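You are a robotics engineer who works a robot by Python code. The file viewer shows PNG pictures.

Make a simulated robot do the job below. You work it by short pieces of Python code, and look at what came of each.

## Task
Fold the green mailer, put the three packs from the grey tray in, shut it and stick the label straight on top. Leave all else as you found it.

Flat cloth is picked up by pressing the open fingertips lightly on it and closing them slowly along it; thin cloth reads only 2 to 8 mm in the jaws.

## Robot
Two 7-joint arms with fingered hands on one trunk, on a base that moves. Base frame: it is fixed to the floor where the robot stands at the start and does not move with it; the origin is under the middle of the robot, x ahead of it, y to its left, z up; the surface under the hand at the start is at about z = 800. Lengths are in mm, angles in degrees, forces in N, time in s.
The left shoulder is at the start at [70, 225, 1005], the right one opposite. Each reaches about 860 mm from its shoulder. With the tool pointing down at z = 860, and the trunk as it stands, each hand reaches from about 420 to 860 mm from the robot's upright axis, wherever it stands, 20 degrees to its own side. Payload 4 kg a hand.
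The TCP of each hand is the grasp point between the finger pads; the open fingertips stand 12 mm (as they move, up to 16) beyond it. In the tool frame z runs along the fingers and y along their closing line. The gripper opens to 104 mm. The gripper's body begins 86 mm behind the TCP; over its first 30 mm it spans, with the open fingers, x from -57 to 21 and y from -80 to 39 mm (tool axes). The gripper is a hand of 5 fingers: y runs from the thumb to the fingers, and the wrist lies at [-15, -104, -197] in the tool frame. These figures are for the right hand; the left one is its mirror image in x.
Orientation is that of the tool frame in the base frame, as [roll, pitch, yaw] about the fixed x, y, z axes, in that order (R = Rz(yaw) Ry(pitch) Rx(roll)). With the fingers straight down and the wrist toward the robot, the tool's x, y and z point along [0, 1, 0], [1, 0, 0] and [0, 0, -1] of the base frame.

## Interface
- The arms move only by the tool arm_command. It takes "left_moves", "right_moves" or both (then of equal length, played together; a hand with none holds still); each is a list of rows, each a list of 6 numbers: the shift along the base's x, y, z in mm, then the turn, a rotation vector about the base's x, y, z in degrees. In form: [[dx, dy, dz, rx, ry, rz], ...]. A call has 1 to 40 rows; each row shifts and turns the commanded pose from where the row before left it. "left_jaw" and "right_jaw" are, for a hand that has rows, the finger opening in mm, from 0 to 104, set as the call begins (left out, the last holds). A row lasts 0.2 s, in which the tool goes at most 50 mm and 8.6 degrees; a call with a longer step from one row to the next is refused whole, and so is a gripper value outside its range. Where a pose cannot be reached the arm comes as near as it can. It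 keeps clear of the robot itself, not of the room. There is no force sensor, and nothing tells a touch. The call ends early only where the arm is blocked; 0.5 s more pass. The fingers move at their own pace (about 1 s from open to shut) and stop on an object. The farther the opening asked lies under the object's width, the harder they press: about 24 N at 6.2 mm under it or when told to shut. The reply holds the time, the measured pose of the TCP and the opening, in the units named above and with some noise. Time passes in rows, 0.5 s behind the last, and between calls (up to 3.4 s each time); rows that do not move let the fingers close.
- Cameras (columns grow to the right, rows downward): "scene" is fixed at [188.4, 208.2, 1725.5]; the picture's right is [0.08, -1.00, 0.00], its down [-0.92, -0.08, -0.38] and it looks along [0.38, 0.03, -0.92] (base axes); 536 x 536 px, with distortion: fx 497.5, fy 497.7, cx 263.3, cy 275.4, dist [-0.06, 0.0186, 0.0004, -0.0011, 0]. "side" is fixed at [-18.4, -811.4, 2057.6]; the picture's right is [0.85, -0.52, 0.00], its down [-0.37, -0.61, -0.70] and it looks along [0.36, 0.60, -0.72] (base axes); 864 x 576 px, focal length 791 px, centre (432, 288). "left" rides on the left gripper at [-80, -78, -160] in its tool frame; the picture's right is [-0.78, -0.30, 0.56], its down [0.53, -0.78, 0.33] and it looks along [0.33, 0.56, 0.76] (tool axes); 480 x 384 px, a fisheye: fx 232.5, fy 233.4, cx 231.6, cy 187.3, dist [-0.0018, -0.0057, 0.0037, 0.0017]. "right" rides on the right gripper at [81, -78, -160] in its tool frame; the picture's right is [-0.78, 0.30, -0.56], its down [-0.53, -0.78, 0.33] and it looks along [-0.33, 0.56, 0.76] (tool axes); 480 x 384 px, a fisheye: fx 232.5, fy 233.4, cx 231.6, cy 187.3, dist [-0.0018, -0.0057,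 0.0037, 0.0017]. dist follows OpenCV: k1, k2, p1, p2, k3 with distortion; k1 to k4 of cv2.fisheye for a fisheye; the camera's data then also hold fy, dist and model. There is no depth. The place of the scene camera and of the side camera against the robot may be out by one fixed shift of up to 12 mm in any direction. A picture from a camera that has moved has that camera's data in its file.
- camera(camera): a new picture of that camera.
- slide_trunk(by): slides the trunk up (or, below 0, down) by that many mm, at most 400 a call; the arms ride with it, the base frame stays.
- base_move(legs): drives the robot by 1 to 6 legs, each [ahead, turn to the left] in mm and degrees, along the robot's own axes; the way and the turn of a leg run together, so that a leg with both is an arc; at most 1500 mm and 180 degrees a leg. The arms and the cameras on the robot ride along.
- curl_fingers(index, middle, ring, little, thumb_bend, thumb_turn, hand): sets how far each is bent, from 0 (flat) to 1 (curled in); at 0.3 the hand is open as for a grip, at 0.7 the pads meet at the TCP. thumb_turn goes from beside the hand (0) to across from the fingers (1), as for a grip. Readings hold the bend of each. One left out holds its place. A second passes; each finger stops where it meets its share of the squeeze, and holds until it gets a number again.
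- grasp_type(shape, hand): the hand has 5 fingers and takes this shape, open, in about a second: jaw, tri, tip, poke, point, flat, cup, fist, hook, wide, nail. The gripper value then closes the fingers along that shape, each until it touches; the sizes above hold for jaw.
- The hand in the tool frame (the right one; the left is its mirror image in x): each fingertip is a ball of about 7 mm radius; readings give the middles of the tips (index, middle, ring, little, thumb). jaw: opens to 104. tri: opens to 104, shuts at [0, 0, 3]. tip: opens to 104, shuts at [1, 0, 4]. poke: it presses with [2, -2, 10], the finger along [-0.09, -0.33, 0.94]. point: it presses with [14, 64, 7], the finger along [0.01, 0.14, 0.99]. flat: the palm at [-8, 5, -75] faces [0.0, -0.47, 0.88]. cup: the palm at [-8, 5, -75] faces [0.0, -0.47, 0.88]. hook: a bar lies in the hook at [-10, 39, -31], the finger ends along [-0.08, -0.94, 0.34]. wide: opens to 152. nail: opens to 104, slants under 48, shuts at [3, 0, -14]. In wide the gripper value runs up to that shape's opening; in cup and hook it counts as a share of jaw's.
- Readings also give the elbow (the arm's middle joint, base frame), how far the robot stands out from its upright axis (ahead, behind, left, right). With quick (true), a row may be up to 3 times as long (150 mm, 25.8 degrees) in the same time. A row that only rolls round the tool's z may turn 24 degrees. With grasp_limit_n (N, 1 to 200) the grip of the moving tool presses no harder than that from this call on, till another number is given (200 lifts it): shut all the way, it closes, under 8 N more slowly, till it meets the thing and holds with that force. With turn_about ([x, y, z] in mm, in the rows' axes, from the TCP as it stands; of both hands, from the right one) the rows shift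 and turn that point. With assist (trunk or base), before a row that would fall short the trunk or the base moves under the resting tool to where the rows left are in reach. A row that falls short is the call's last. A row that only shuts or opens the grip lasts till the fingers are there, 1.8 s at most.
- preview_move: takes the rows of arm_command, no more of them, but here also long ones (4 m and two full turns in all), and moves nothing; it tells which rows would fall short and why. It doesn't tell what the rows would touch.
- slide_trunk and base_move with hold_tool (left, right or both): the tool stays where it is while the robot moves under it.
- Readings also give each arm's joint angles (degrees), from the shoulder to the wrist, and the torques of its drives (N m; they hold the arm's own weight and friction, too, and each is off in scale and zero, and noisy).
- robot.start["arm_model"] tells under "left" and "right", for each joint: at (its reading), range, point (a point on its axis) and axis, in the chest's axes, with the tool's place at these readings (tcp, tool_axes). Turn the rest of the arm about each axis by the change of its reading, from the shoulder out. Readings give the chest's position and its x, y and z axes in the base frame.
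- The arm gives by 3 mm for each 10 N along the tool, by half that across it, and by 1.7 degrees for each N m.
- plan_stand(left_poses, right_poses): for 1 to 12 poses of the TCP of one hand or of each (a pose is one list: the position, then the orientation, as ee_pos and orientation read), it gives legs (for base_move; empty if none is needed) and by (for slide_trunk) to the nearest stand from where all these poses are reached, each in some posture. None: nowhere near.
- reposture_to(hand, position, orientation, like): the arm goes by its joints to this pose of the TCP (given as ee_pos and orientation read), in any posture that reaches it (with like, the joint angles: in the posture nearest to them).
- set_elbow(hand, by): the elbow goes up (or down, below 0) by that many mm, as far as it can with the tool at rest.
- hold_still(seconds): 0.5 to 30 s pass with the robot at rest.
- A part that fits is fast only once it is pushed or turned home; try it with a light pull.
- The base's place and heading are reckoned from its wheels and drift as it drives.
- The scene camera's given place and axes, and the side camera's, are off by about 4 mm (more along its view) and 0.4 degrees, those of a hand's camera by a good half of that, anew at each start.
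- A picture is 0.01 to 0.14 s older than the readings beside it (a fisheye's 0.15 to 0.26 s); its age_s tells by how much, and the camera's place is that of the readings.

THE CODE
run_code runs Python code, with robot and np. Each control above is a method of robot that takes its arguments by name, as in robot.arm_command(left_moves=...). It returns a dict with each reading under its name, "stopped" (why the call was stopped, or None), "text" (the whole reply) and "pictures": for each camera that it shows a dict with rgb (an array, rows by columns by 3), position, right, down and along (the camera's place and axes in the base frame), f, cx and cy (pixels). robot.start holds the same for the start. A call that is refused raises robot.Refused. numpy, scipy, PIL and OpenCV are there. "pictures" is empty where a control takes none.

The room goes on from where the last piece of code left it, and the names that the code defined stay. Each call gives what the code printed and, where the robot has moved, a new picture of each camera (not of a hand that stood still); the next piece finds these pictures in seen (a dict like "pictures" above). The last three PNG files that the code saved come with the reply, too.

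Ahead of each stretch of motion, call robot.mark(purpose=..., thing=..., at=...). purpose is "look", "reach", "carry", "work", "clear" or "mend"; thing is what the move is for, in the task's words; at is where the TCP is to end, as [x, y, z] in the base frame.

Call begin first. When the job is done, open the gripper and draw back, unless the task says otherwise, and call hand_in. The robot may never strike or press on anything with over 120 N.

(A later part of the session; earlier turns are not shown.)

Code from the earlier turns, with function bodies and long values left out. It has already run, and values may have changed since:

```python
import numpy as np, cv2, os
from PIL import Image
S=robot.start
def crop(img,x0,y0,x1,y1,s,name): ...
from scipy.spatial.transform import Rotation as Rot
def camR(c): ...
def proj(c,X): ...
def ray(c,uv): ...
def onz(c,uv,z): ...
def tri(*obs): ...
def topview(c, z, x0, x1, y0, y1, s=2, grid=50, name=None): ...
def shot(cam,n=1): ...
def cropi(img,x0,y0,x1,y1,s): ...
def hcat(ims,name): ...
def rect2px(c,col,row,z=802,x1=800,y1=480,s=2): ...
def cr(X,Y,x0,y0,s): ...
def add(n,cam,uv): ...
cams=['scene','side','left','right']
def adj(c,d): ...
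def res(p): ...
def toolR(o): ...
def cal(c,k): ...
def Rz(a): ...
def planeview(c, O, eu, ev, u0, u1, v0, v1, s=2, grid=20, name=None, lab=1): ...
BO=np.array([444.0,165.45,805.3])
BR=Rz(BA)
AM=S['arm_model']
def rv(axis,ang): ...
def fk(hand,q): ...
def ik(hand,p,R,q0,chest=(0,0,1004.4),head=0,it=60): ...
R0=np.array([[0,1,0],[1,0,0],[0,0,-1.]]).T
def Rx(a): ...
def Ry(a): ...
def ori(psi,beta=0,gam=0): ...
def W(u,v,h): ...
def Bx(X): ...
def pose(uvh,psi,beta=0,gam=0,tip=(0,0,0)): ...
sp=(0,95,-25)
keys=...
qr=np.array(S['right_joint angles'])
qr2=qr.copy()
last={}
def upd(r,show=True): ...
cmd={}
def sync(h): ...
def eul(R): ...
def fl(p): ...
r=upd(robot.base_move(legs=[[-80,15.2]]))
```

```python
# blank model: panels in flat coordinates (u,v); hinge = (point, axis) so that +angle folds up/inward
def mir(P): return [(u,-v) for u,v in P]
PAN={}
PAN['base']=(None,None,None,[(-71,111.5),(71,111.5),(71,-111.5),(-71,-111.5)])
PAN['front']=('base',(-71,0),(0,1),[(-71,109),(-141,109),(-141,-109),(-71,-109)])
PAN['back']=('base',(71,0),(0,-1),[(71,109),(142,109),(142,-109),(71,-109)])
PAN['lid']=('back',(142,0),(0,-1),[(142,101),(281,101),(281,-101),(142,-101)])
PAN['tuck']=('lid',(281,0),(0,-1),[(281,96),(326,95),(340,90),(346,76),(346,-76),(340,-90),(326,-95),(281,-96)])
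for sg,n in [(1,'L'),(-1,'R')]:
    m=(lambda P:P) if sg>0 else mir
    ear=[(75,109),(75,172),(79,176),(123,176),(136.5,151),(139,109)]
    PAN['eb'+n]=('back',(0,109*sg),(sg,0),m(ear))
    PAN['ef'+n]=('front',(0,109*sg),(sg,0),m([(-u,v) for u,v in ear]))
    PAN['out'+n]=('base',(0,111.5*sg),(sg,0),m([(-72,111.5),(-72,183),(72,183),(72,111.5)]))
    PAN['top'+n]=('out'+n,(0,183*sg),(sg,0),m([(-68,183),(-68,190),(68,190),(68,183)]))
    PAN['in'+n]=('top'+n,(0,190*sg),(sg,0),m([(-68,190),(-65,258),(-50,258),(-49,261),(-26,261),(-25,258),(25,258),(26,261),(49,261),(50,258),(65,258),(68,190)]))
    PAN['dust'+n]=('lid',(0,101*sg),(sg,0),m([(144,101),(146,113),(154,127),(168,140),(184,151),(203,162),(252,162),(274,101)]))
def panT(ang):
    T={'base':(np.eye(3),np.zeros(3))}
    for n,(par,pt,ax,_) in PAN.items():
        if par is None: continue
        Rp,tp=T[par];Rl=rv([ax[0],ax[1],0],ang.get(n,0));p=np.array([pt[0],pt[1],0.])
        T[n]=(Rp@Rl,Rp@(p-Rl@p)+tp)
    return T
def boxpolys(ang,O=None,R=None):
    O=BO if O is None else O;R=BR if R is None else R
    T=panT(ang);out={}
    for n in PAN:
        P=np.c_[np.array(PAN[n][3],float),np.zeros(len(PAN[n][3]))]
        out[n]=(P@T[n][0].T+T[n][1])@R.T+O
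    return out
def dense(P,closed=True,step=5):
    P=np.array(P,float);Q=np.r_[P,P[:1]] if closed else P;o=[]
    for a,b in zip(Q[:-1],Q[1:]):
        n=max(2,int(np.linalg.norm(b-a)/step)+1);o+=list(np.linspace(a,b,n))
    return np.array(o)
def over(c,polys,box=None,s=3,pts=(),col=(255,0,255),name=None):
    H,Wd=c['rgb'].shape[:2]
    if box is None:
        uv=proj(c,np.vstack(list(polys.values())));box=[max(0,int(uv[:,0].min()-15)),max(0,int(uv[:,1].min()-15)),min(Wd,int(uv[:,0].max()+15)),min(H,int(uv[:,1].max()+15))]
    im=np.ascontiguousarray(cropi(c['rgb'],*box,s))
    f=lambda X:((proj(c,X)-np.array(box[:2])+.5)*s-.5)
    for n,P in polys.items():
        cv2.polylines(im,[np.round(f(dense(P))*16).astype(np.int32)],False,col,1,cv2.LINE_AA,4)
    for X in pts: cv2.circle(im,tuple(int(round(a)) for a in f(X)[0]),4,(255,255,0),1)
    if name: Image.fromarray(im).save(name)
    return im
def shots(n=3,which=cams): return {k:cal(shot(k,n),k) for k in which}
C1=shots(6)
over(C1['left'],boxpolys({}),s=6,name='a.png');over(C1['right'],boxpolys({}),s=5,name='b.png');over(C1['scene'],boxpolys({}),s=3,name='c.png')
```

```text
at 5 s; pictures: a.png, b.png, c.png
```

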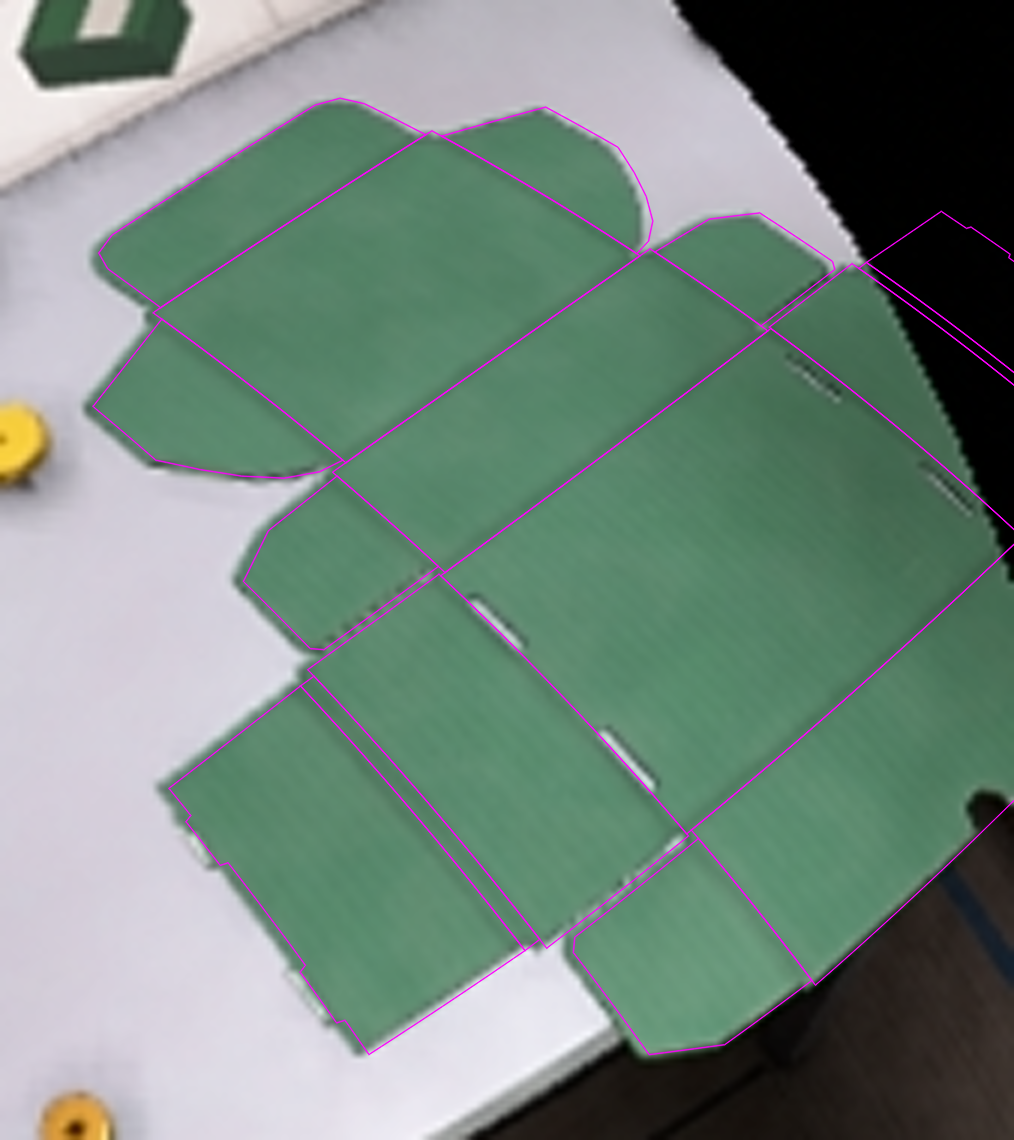

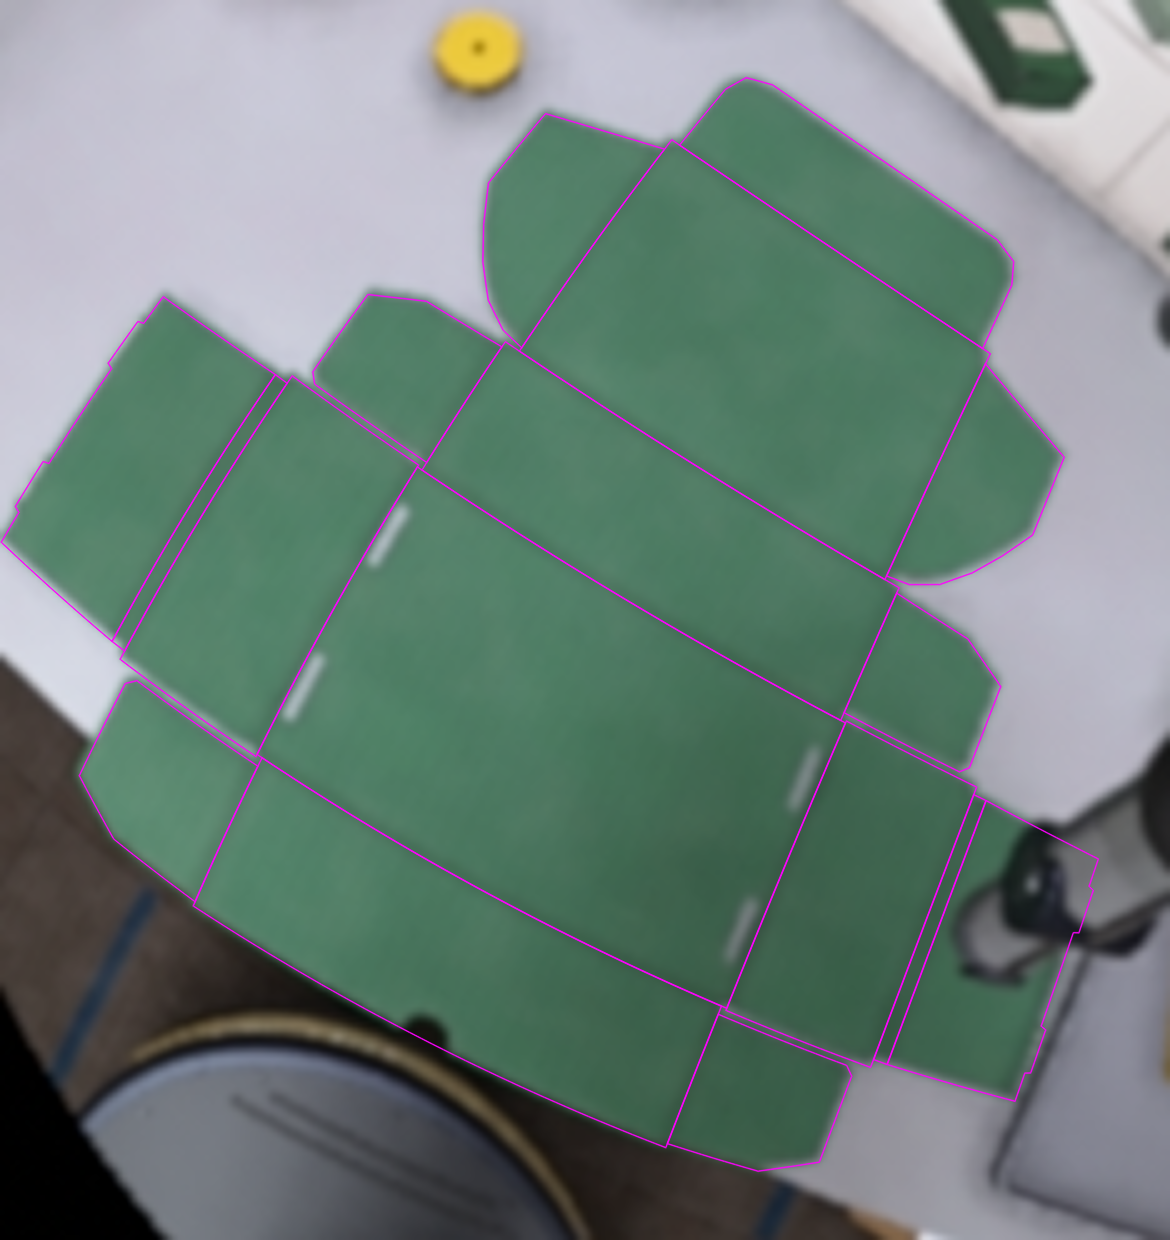

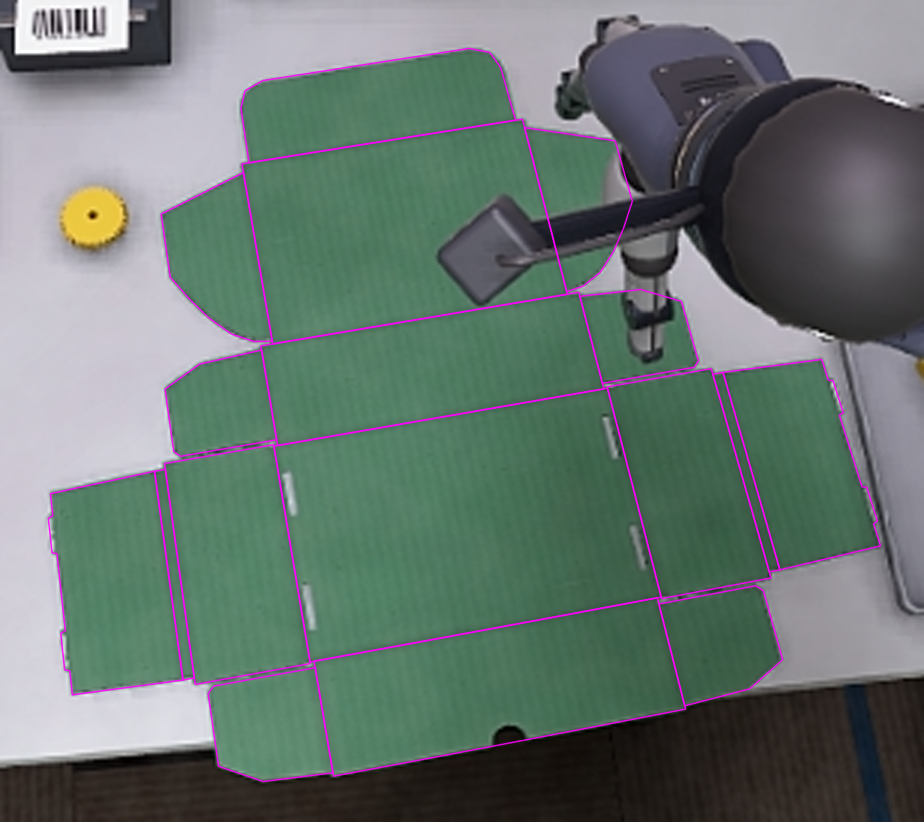

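```python
def chest(): return dict(chest=last['chest position'],head=last['robot x, y, heading'][2])
def qmarg(h,q):
    rg=np.array(AM[h]['range']);mg=np.minimum(q-rg[:,0],rg[:,1]-q);return round(mg.min()),int(mg.argmin()+1)
p,R=pose((10,-15,130),78)
q,ep,er,pts=ik('right',p,R,qr2,**chest());print(q,ep,er,pts[3])
robot.mark(purpose='reach',thing='green mailer (hold its base down)',at=fl(W(10,-15,10)))
r=robot.reposture_to(hand='right',position=fl(p),orientation=eul(R),like=fl(q));cmd['right']=(p,R);upd(r)
robot.mark(purpose='reach',thing='front wall of the green mailer',at=fl(W(-215,70,-20)))
r=upd(robot.grasp_type(shape='wide',hand='left'))
print(r['left_fingertips'],r['left_bend'],r['left_finger_gap'])
```

```text
[ 73.34  23.2  -74.22  84.08  87.47 -62.59 -23.01] 1.287337946961986e-13 8.595859680453e-15 [ 369.94 -238.69 1099.87]
t 10.4 stopped None
  left box [-134.1  419.4  306.4]  gap 103.7 q [  11.   69.   32.  119.   75. -103.   17.]
  right box [ 10.3 -14.6 130.3] err(box) [0.3 0.4 0.3] [ 0.1 -0.1  0. ] gap 103.8 q [ 72.  23. -72.  84.  86. -64. -23.]
t 11.3 stopped None
  left box [-134.   419.4  306.3]  gap 150.1 q [  11.   69.   32.  119.   75. -103.   17.]
  right box [ 10.3 -14.3 130.1] err(box) [0.3 0.7 0.1] [ 0.1 -0.   0. ] gap 103.8 q [ 72.  23. -72.  84.  86. -64. -23.]
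[[-5.7, 82.3, -12.4], [10.6, 81.5, -11.9], [28.4, 78.9, -12.6], [45.3, 74.4, -34.2], [0.7, -82.6, -14.6]] [0.15, 0.17, 0.17, 0.03, 0.0, 1.0] 150.1
at 11 s; pictures: scene, right, left, side
```

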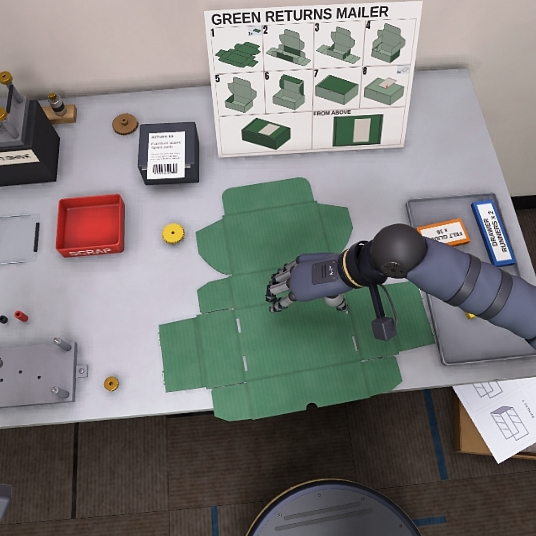

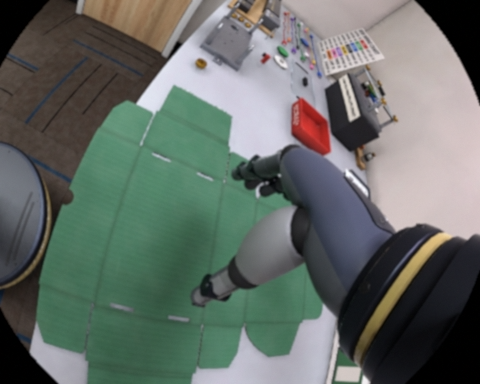

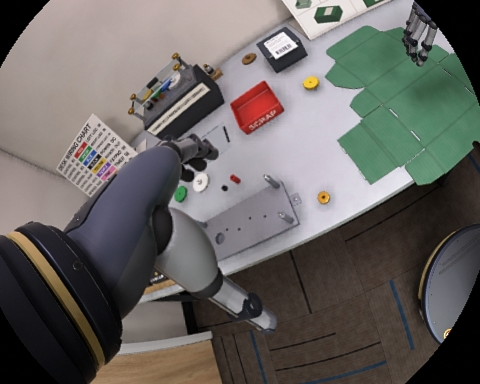

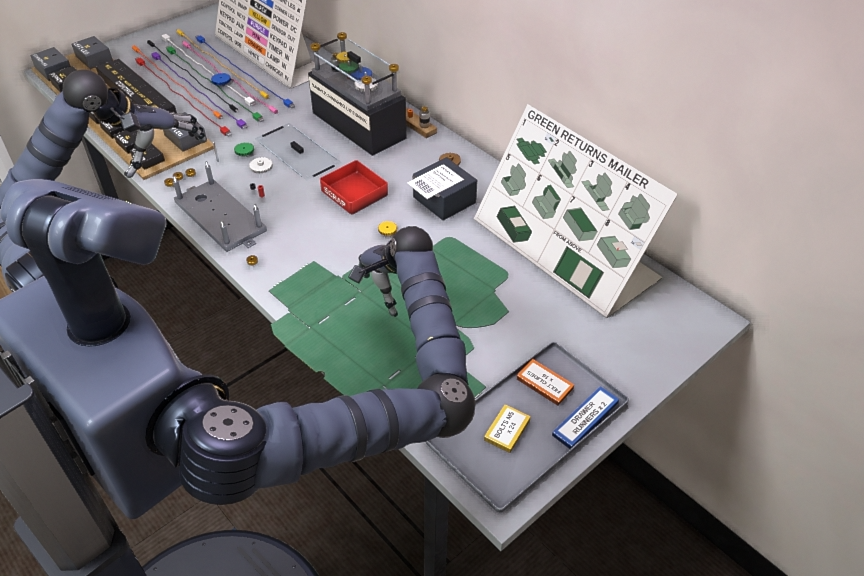

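```python
C2=shots(6)
def tips(h):
    p=np.array(last[h+'_ee_pos']);R=toolR(last[h+'_orientation']);return p+np.array(last[h+'_fingertips'])@R.T
def T2W(h,X):
    p=np.array(last[h+'_ee_pos']);R=toolR(last[h+'_orientation']);return p+np.array(X,float)@R.T
hcat([over(C2['scene'],{},[255,215,425,345],5,tips('right')),over(C2['side'],{},[340,215,440,325],6,tips('right')),over(C2['left'],{},[385,0,455,75],6,tips('right'))],'a.png')
# side-on rectified views of the two hands in the plane of the index finger
ims=[]
for h,k,x in [('right','right',8),('left','left',-8)]:
    R=toolR(last[h+'_orientation']);O=T2W(h,[x,0,0])
    ims.append(planeview(C2[k],O,-R[:,2],-R[:,1],-30,130,-110,100,4,20))
hcat(ims,'b.png')
hcat([planeview(C2['scene'],W(0,0,20),BR[:,0],BR[:,1],-150,280,-520,-240,2.5,20),planeview(C2['side'],W(0,0,20),BR[:,0],BR[:,1],-150,280,-520,-240,2.5,20)],'c.png')
```

```text
at 11 s; pictures: a.png, b.png, c.png
```

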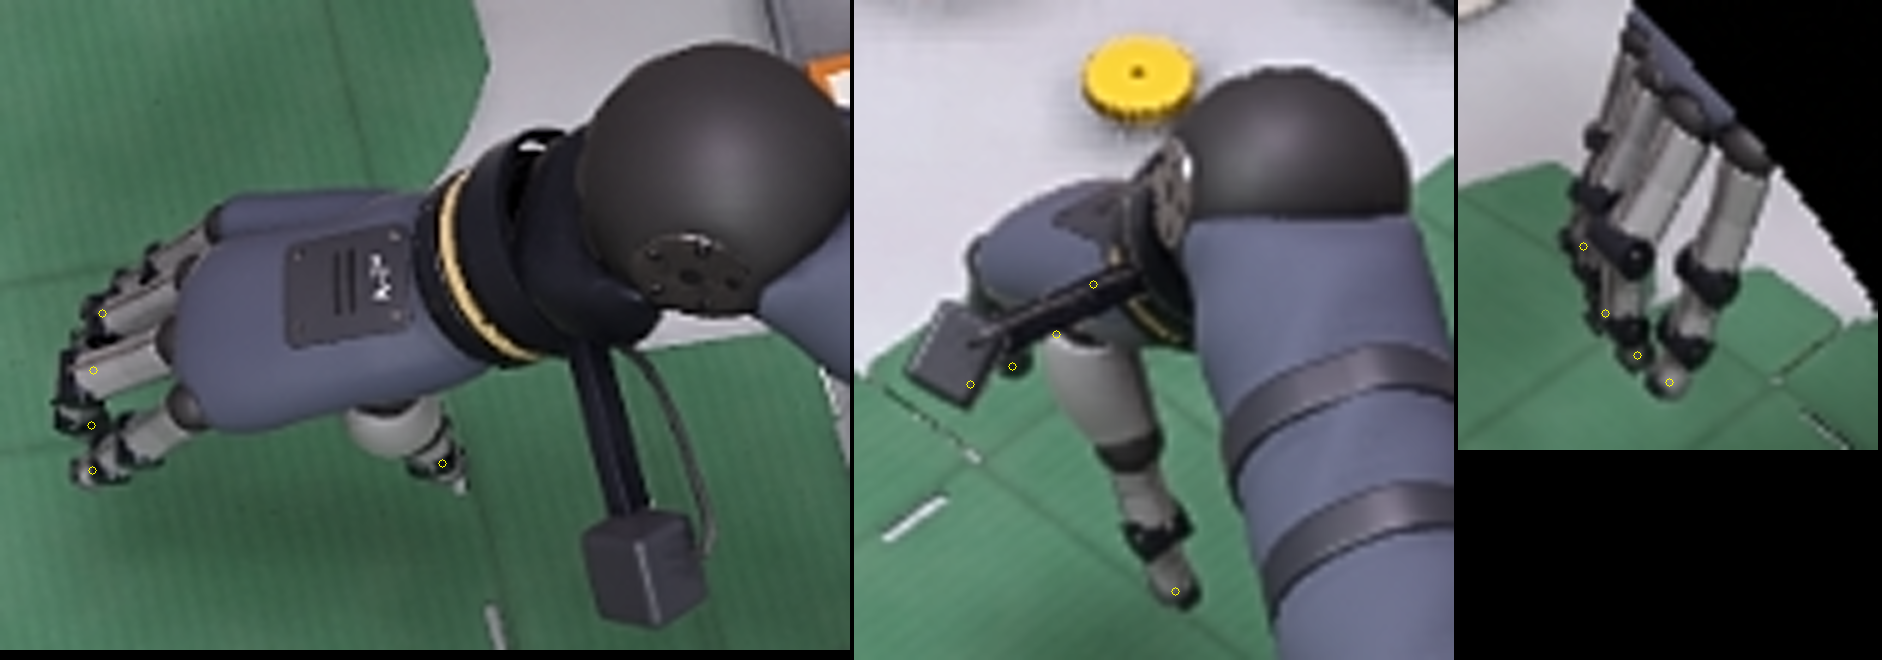

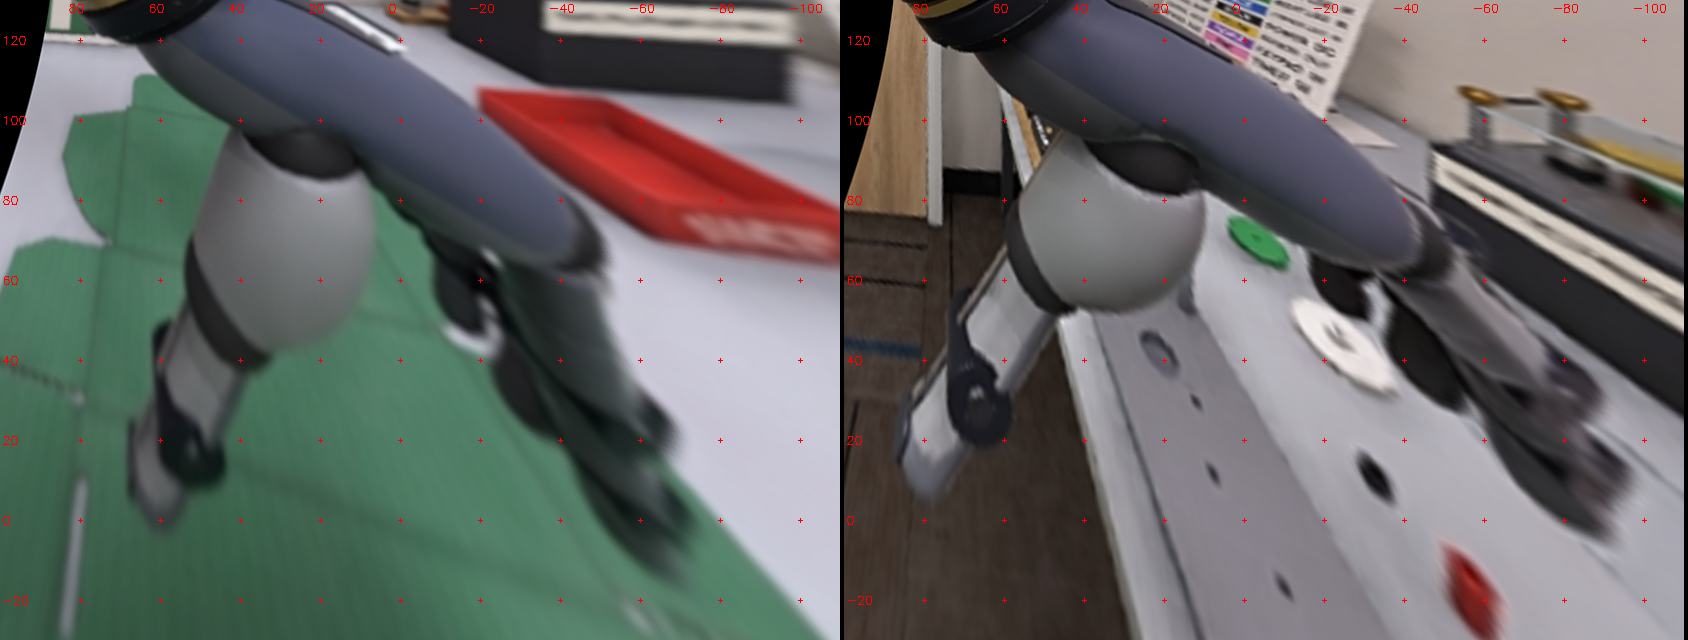

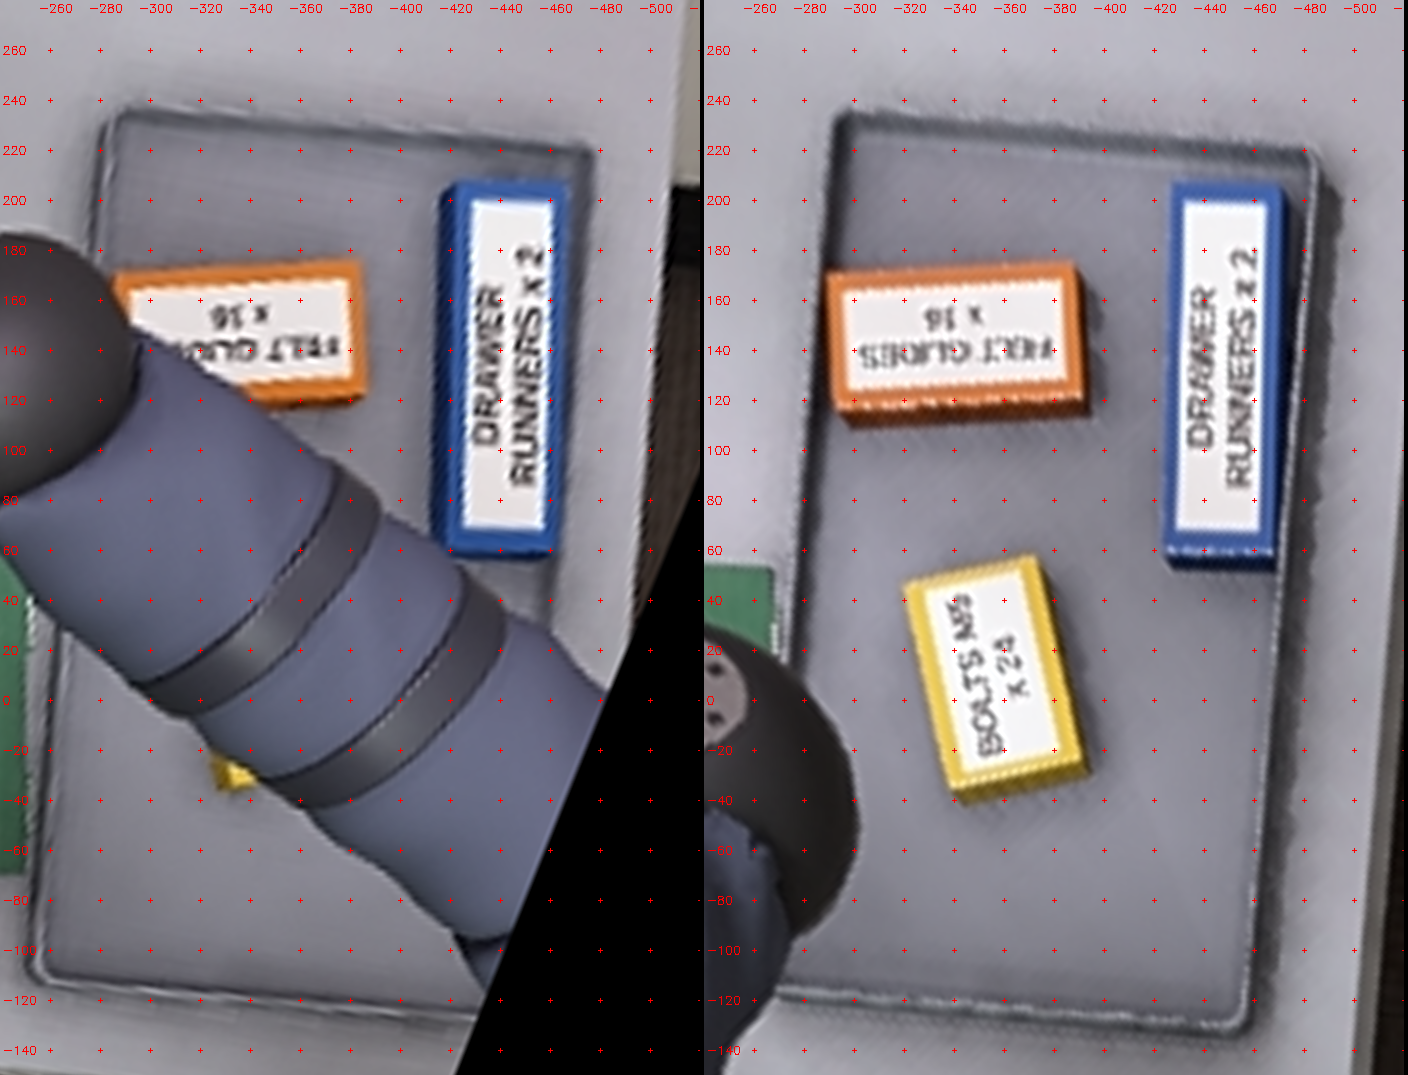

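```python
def seglen(a,b,mm,deg):
    return max(np.linalg.norm(b[0]-a[0])/mm,np.degrees(Rot.from_matrix(b[1]@a[1].T).magnitude())/deg)
def lerp(a,b,t):
    d=Rot.from_matrix(b[1]@a[1].T).as_rotvec()
    return (a[0]+(b[0]-a[0])*t,Rot.from_rotvec(d*t).as_matrix()@a[1])
def rounded(wp,frac=0.3,n=2):
    for k in range(n):
        o=[wp[0]]
        for i,(a,b) in enumerate(zip(wp[:-1],wp[1:])):
            if i>0:o.append(lerp(a,b,frac if k==0 else .25))
            if i<len(wp)-2:o.append(lerp(a,b,1-(frac if k==0 else .25)))
        o.append(wp[-1]);wp=o
    return wp
def path(h,wp,mm=35,deg=7,rnd=0,n=None,start=None,ease=True):
    wp=[cmd[h] if start is None else start]+list(wp)
    if rnd and len(wp)>2: wp=rounded(wp,rnd)
    s=np.r_[0,np.cumsum([seglen(a,b,mm,deg)+1e-9 for a,b in zip(wp[:-1],wp[1:])])]
    N=n or max(1,int(np.ceil(s[-1]+(1 if ease and s[-1]>2 else 0))))
    w=np.ones(N)
    if ease and N>2: w[0]=w[-1]=.5
    T=np.cumsum(w)/w.sum()*s[-1];out=[]
    for t in T:
        i=min(np.searchsorted(s,t,'right')-1,len(wp)-2);out.append(lerp(wp[i],wp[i+1],min(1,(t-s[i])/(s[i+1]-s[i]))))
    return out
def rows(h,P):
    o=[];a=cmd[h]
    for b in P:
        o.append(fl(np.r_[b[0]-a[0],np.degrees(Rot.from_matrix(b[1]@a[1].T).as_rotvec())]));a=b
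    return o
def mk(L,R):
    n=max(len(L or []),len(R or []));kw={}
    for h,P in [('left',L),('right',R)]:
        if P: kw[h+'_moves']=rows(h,list(P)+[P[-1]]*(n-len(P)))
    return kw
def prev(L=None,R=None):
    r=robot.preview_move(**mk(L,R));print('PREVIEW:',r['text'][:700]);return r
def go(L=None,R=None,**kw):
    k=mk(L,R);k.update(kw);r=robot.arm_command(**k)
    for h,P in [('left',L),('right',R)]:
        if P: cmd[h]=P[-1]
    upd(r)
    if r['stopped'] or not r['text'].startswith('time_s'): print('!!',r['text'][:600])
    return r
def mark(purpose,thing,P): robot.mark(purpose=purpose,thing=thing,at=fl(P[-1][0]))
sync('left')
tipW=(10.6,81.5,-12)
Lp=path('left',[pose((-150,230,110),-10,15,0,tipW),pose((-172,70,-10),-8,25,0,tipW),pose((-158,60,-25),-8,25,0,tipW)],40,7,0.35)
Rp=path('right',[pose((10,-15,30),78)],30);Rp+=path('right',[pose((10,-15,9),78)],6,start=Rp[-1])
print(len(Lp),len(Rp));prev(Lp,Rp)
def arcF(th,r,off=9): t=np.radians(th);return (-71-r*np.cos(t)-off*np.sin(t),r*np.sin(t)-off*np.cos(t))
wp=[pose((-132,60,-24),-8,25,0,tipW)]+[pose((arcF(th,r)[0],60,arcF(th,r)[1]),-8,b,0,tipW) for th,r,b in [(0,60,25),(15,57,25),(30,55,25),(45,54,25),(60,53,23),(75,53,21),(90,53,19),(105,53,17),(118,53,15)]]
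prev(Lp+path('left',wp,14,start=Lp[-1]),Rp)
```

```text
15 10
PREVIEW: left hand would fall short: row 5, 6, 7, 8, 9, 10, 11, 12, 13, 14 (row 5: joint 4 at its end (1 is at the shoulder); short by 25.0 mm and 1.0 degrees; another posture of the arm reaches the last pose; with assist the robot looks for a place from which the rows are in reach)
left fingertips at the last pose, as now bent (base frame): [[276.0, 164.0, 781.0], [275.0, 181.0, 780.0], [269.0, 198.0, 779.0], [255.0, 213.0, 797.0], [127.0, 151.0, 713.0]]
right fingertips at the last pose, as now bent (base frame): [[448.0, 211.0, 812.0], [465.0, 213.0, 811.0], [482.0, 214.0, 815.0], [497.0, 213.0, 834.0], [461.0, 95.0, 813.0]]
PREVIEW: left hand would fall short: row 5, 6, 7, 8, 9, 10, 11, 12, 13, 14 (row 5: joint 4 at its end (1 is at the shoulder); short by 25.0 mm and 1.0 degrees; another posture of the arm reaches the last pose; with assist the robot looks for a place from which the rows are in reach)
left fingertips at the last pose, as now bent (base frame): [[377.0, 192.0, 857.0], [375.0, 209.0, 856.0], [370.0, 225.0, 856.0], [358.0, 241.0, 875.0], [217.0, 178.0, 816.0]]
right fingertips at the last pose, as now bent (base frame): [[448.0, 211.0, 812.0], [465.0, 213.0, 811.0], [482.0, 214.0, 815.0], [497.0, 213.0, 834.0], [461.0, 95.0, 813.0]]
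at 11 s; pictures: scene, side
```

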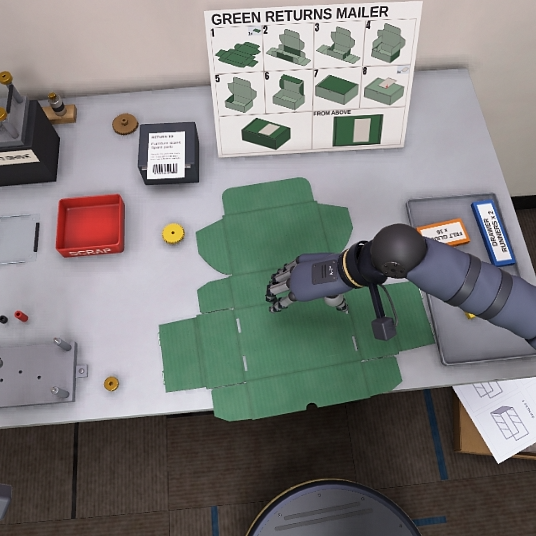

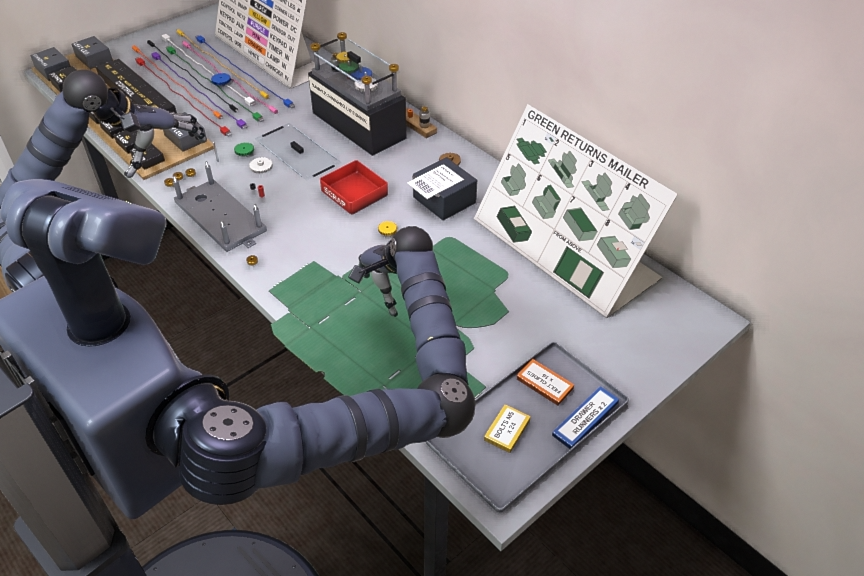

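```python
def wristd(h,P):
    sh=np.array(last['chest position'])+Rz(last['robot x, y, heading'][2])@np.array([70,225 if h=='left' else -225,0])
    return np.round([np.linalg.norm(p+R@np.array([15 if h=='left' else -15,-104,-197])-sh) for p,R in P])
Lp=path('left',[pose((-105,270,100),-12,8,0,tipW),pose((-172,85,-5),-8,24,0,tipW),pose((-160,60,-25),-8,25,0,tipW)],40,7,0.35)
print(wristd('left',Lp));print(np.array([Bx(p+R@np.array(tipW)) for p,R in Lp]).round())
r=prev(Lp+path('left',wp,14,start=Lp[-1]),Rp)
```

```text
[348. 320. 295. 273. 252. 237. 224. 218. 219. 227. 239. 258. 285. 317. 334.]
[[ -56.  419.  303.]
 [ -63.  396.  272.]
 [ -70.  374.  242.]
 [ -78.  351.  211.]
 [ -86.  327.  183.]
 [ -94.  302.  156.]
 [-103.  276.  130.]
 [-112.  250.  105.]
 [-122.  223.   81.]
 [-131.  195.   59.]
 [-142.  165.   41.]
 [-152.  135.   23.]
 [-160.  104.    5.]
 [-166.   74.  -14.]
 [-160.   60.  -25.]]
PREVIEW: left hand would fall short: row 7, 8, 9, 10, 11, 12, 13, 14 (row 7: joint 4 at its end (1 is at the shoulder); short by 35.0 mm and 2.0 degrees; another posture of the arm reaches the last pose; with assist the robot looks for a place from which the rows are in reach)
left fingertips at the last pose, as now bent (base frame): [[377.0, 192.0, 857.0], [375.0, 209.0, 856.0], [370.0, 225.0, 856.0], [358.0, 241.0, 875.0], [218.0, 178.0, 816.0]]
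right fingertips at the last pose, as now bent (base frame): [[448.0, 211.0, 812.0], [465.0, 213.0, 811.0], [482.0, 214.0, 815.0], [497.0, 213.0, 834.0], [461.0, 95.0, 813.0]]
at 11 s; pictures: scene, side
```

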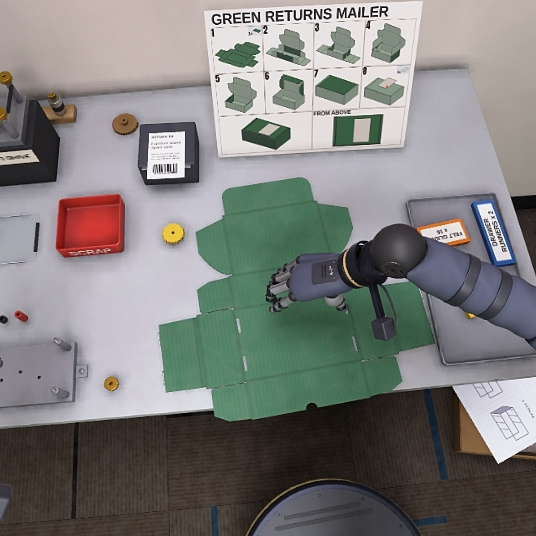

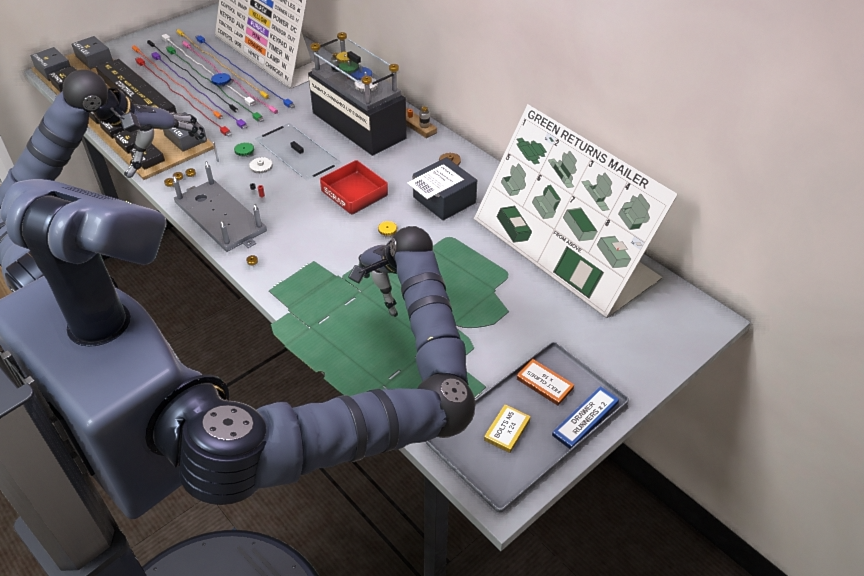

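```python
Lp=path('left',[pose((-65,290,80),-15,15,0,tipW),pose((-172,110,12),-10,25,0,tipW),pose((-163,60,-25),-8,25,0,tipW)],40,7,0.35)
print(wristd('left',Lp));print(np.array([np.r_[Bx(p+R@np.array(tipW)),Bx(p+R@np.array([0,-83,-14]))] for p,R in Lp]).round())
r=prev(Lp+path('left',wp,14,start=Lp[-1]),Rp)
if 'short' not in r['text']:
    mark('reach','front wall of the green mailer',Lp)
    r=go(Lp,Rp)
    print(last['right_fingertips'],last['right_joint torques'])
```

```text
[349. 326. 307. 294. 279. 270. 262. 259. 260. 262. 263. 273. 291. 318. 333.]
[[ -53.  420.  302. -218.  413.  301.]
 [ -54.  401.  269. -219.  399.  262.]
 [ -56.  381.  235. -220.  385.  223.]
 [ -57.  361.  202. -221.  372.  184.]
 [ -63.  338.  172. -225.  353.  147.]
 [ -69.  315.  142. -230.  333.  111.]
 [ -78.  288.  115. -238.  309.   79.]
 [ -89.  262.   90. -246.  285.   47.]
 [-101.  233.   66. -257.  257.   18.]
 [-116.  204.   48. -270.  227.   -6.]
 [-133.  172.   35. -286.  193.  -23.]
 [-148.  140.   21. -300.  158.  -42.]
 [-161.  107.    5. -312.  122.  -60.]
 [-166.   75.  -14. -316.   87.  -81.]
 [-163.   60.  -25. -313.   70.  -93.]]
PREVIEW: every row is in reach
left fingertips at the last pose, as now bent (base frame): [[377.0, 192.0, 857.0], [375.0, 208.0, 856.0], [369.0, 225.0, 856.0], [358.0, 241.0, 875.0], [217.0, 177.0, 816.0]]
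right fingertips at the last pose, as now bent (base frame): [[448.0, 211.0, 812.0], [465.0, 213.0, 811.0], [482.0, 214.0, 815.0], [497.0, 213.0, 834.0], [461.0, 95.0, 813.0]]
t 14.8 stopped None
  left box [-233.6   59.7  -71.6] err(box) [-1.   0.7 -1.3] [ 0.2 -0.  -0.2] gap 151.0 q [-47.  -5. -16. 124. -22. -18.   8.]
  right box [ 11.  -14.8   8. ] err(box) [ 1.   0.2 -1. ] [ 0.2 -0.1  0. ] gap 103.5 q [ 61.  20. -75.  76.  81. -55. -32.]
[[5.6, 58.4, 3.0], [-11.0, 59.2, 4.5], [-28.8, 59.1, -0.5], [-42.5, 56.4, -18.6], [0.0, -59.3, 2.3]] [17.36, 0.12, 7.12, 2.59, 0.15, 0.65, -0.11]
at 15 s; pictures: scene, right, left, side
```

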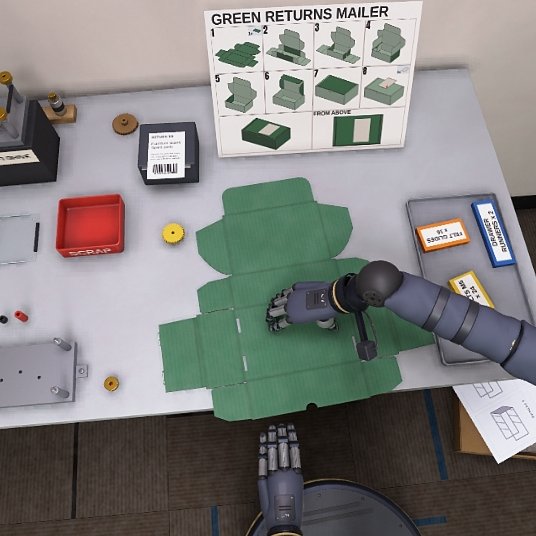

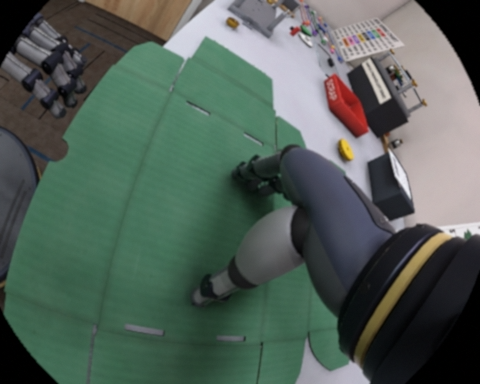

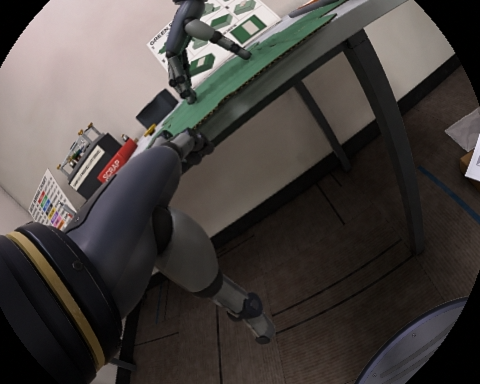

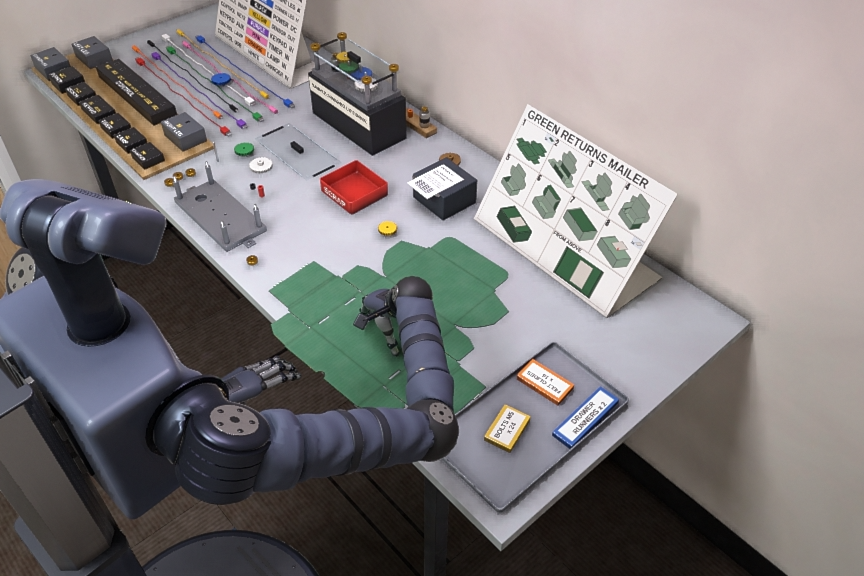

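```python
raw3={k:shot(k,6) for k in cams};C3={k:cal(raw3[k],k) for k in cams}
over(C3['left'],boxpolys({}),[140,0,350,165],7,list(tips('right'))+list(tips('left')),name='a.png')
over(C3['right'],boxpolys({}),[0,0,330,384],3.5,list(tips('right'))+list(tips('left')),name='b.png')
over(C3['scene'],{},[240,250,400,490],5,list(tips('right'))+list(tips('left')),name='c.png')
```

```text
at 15 s; pictures: a.png, b.png, c.png
```

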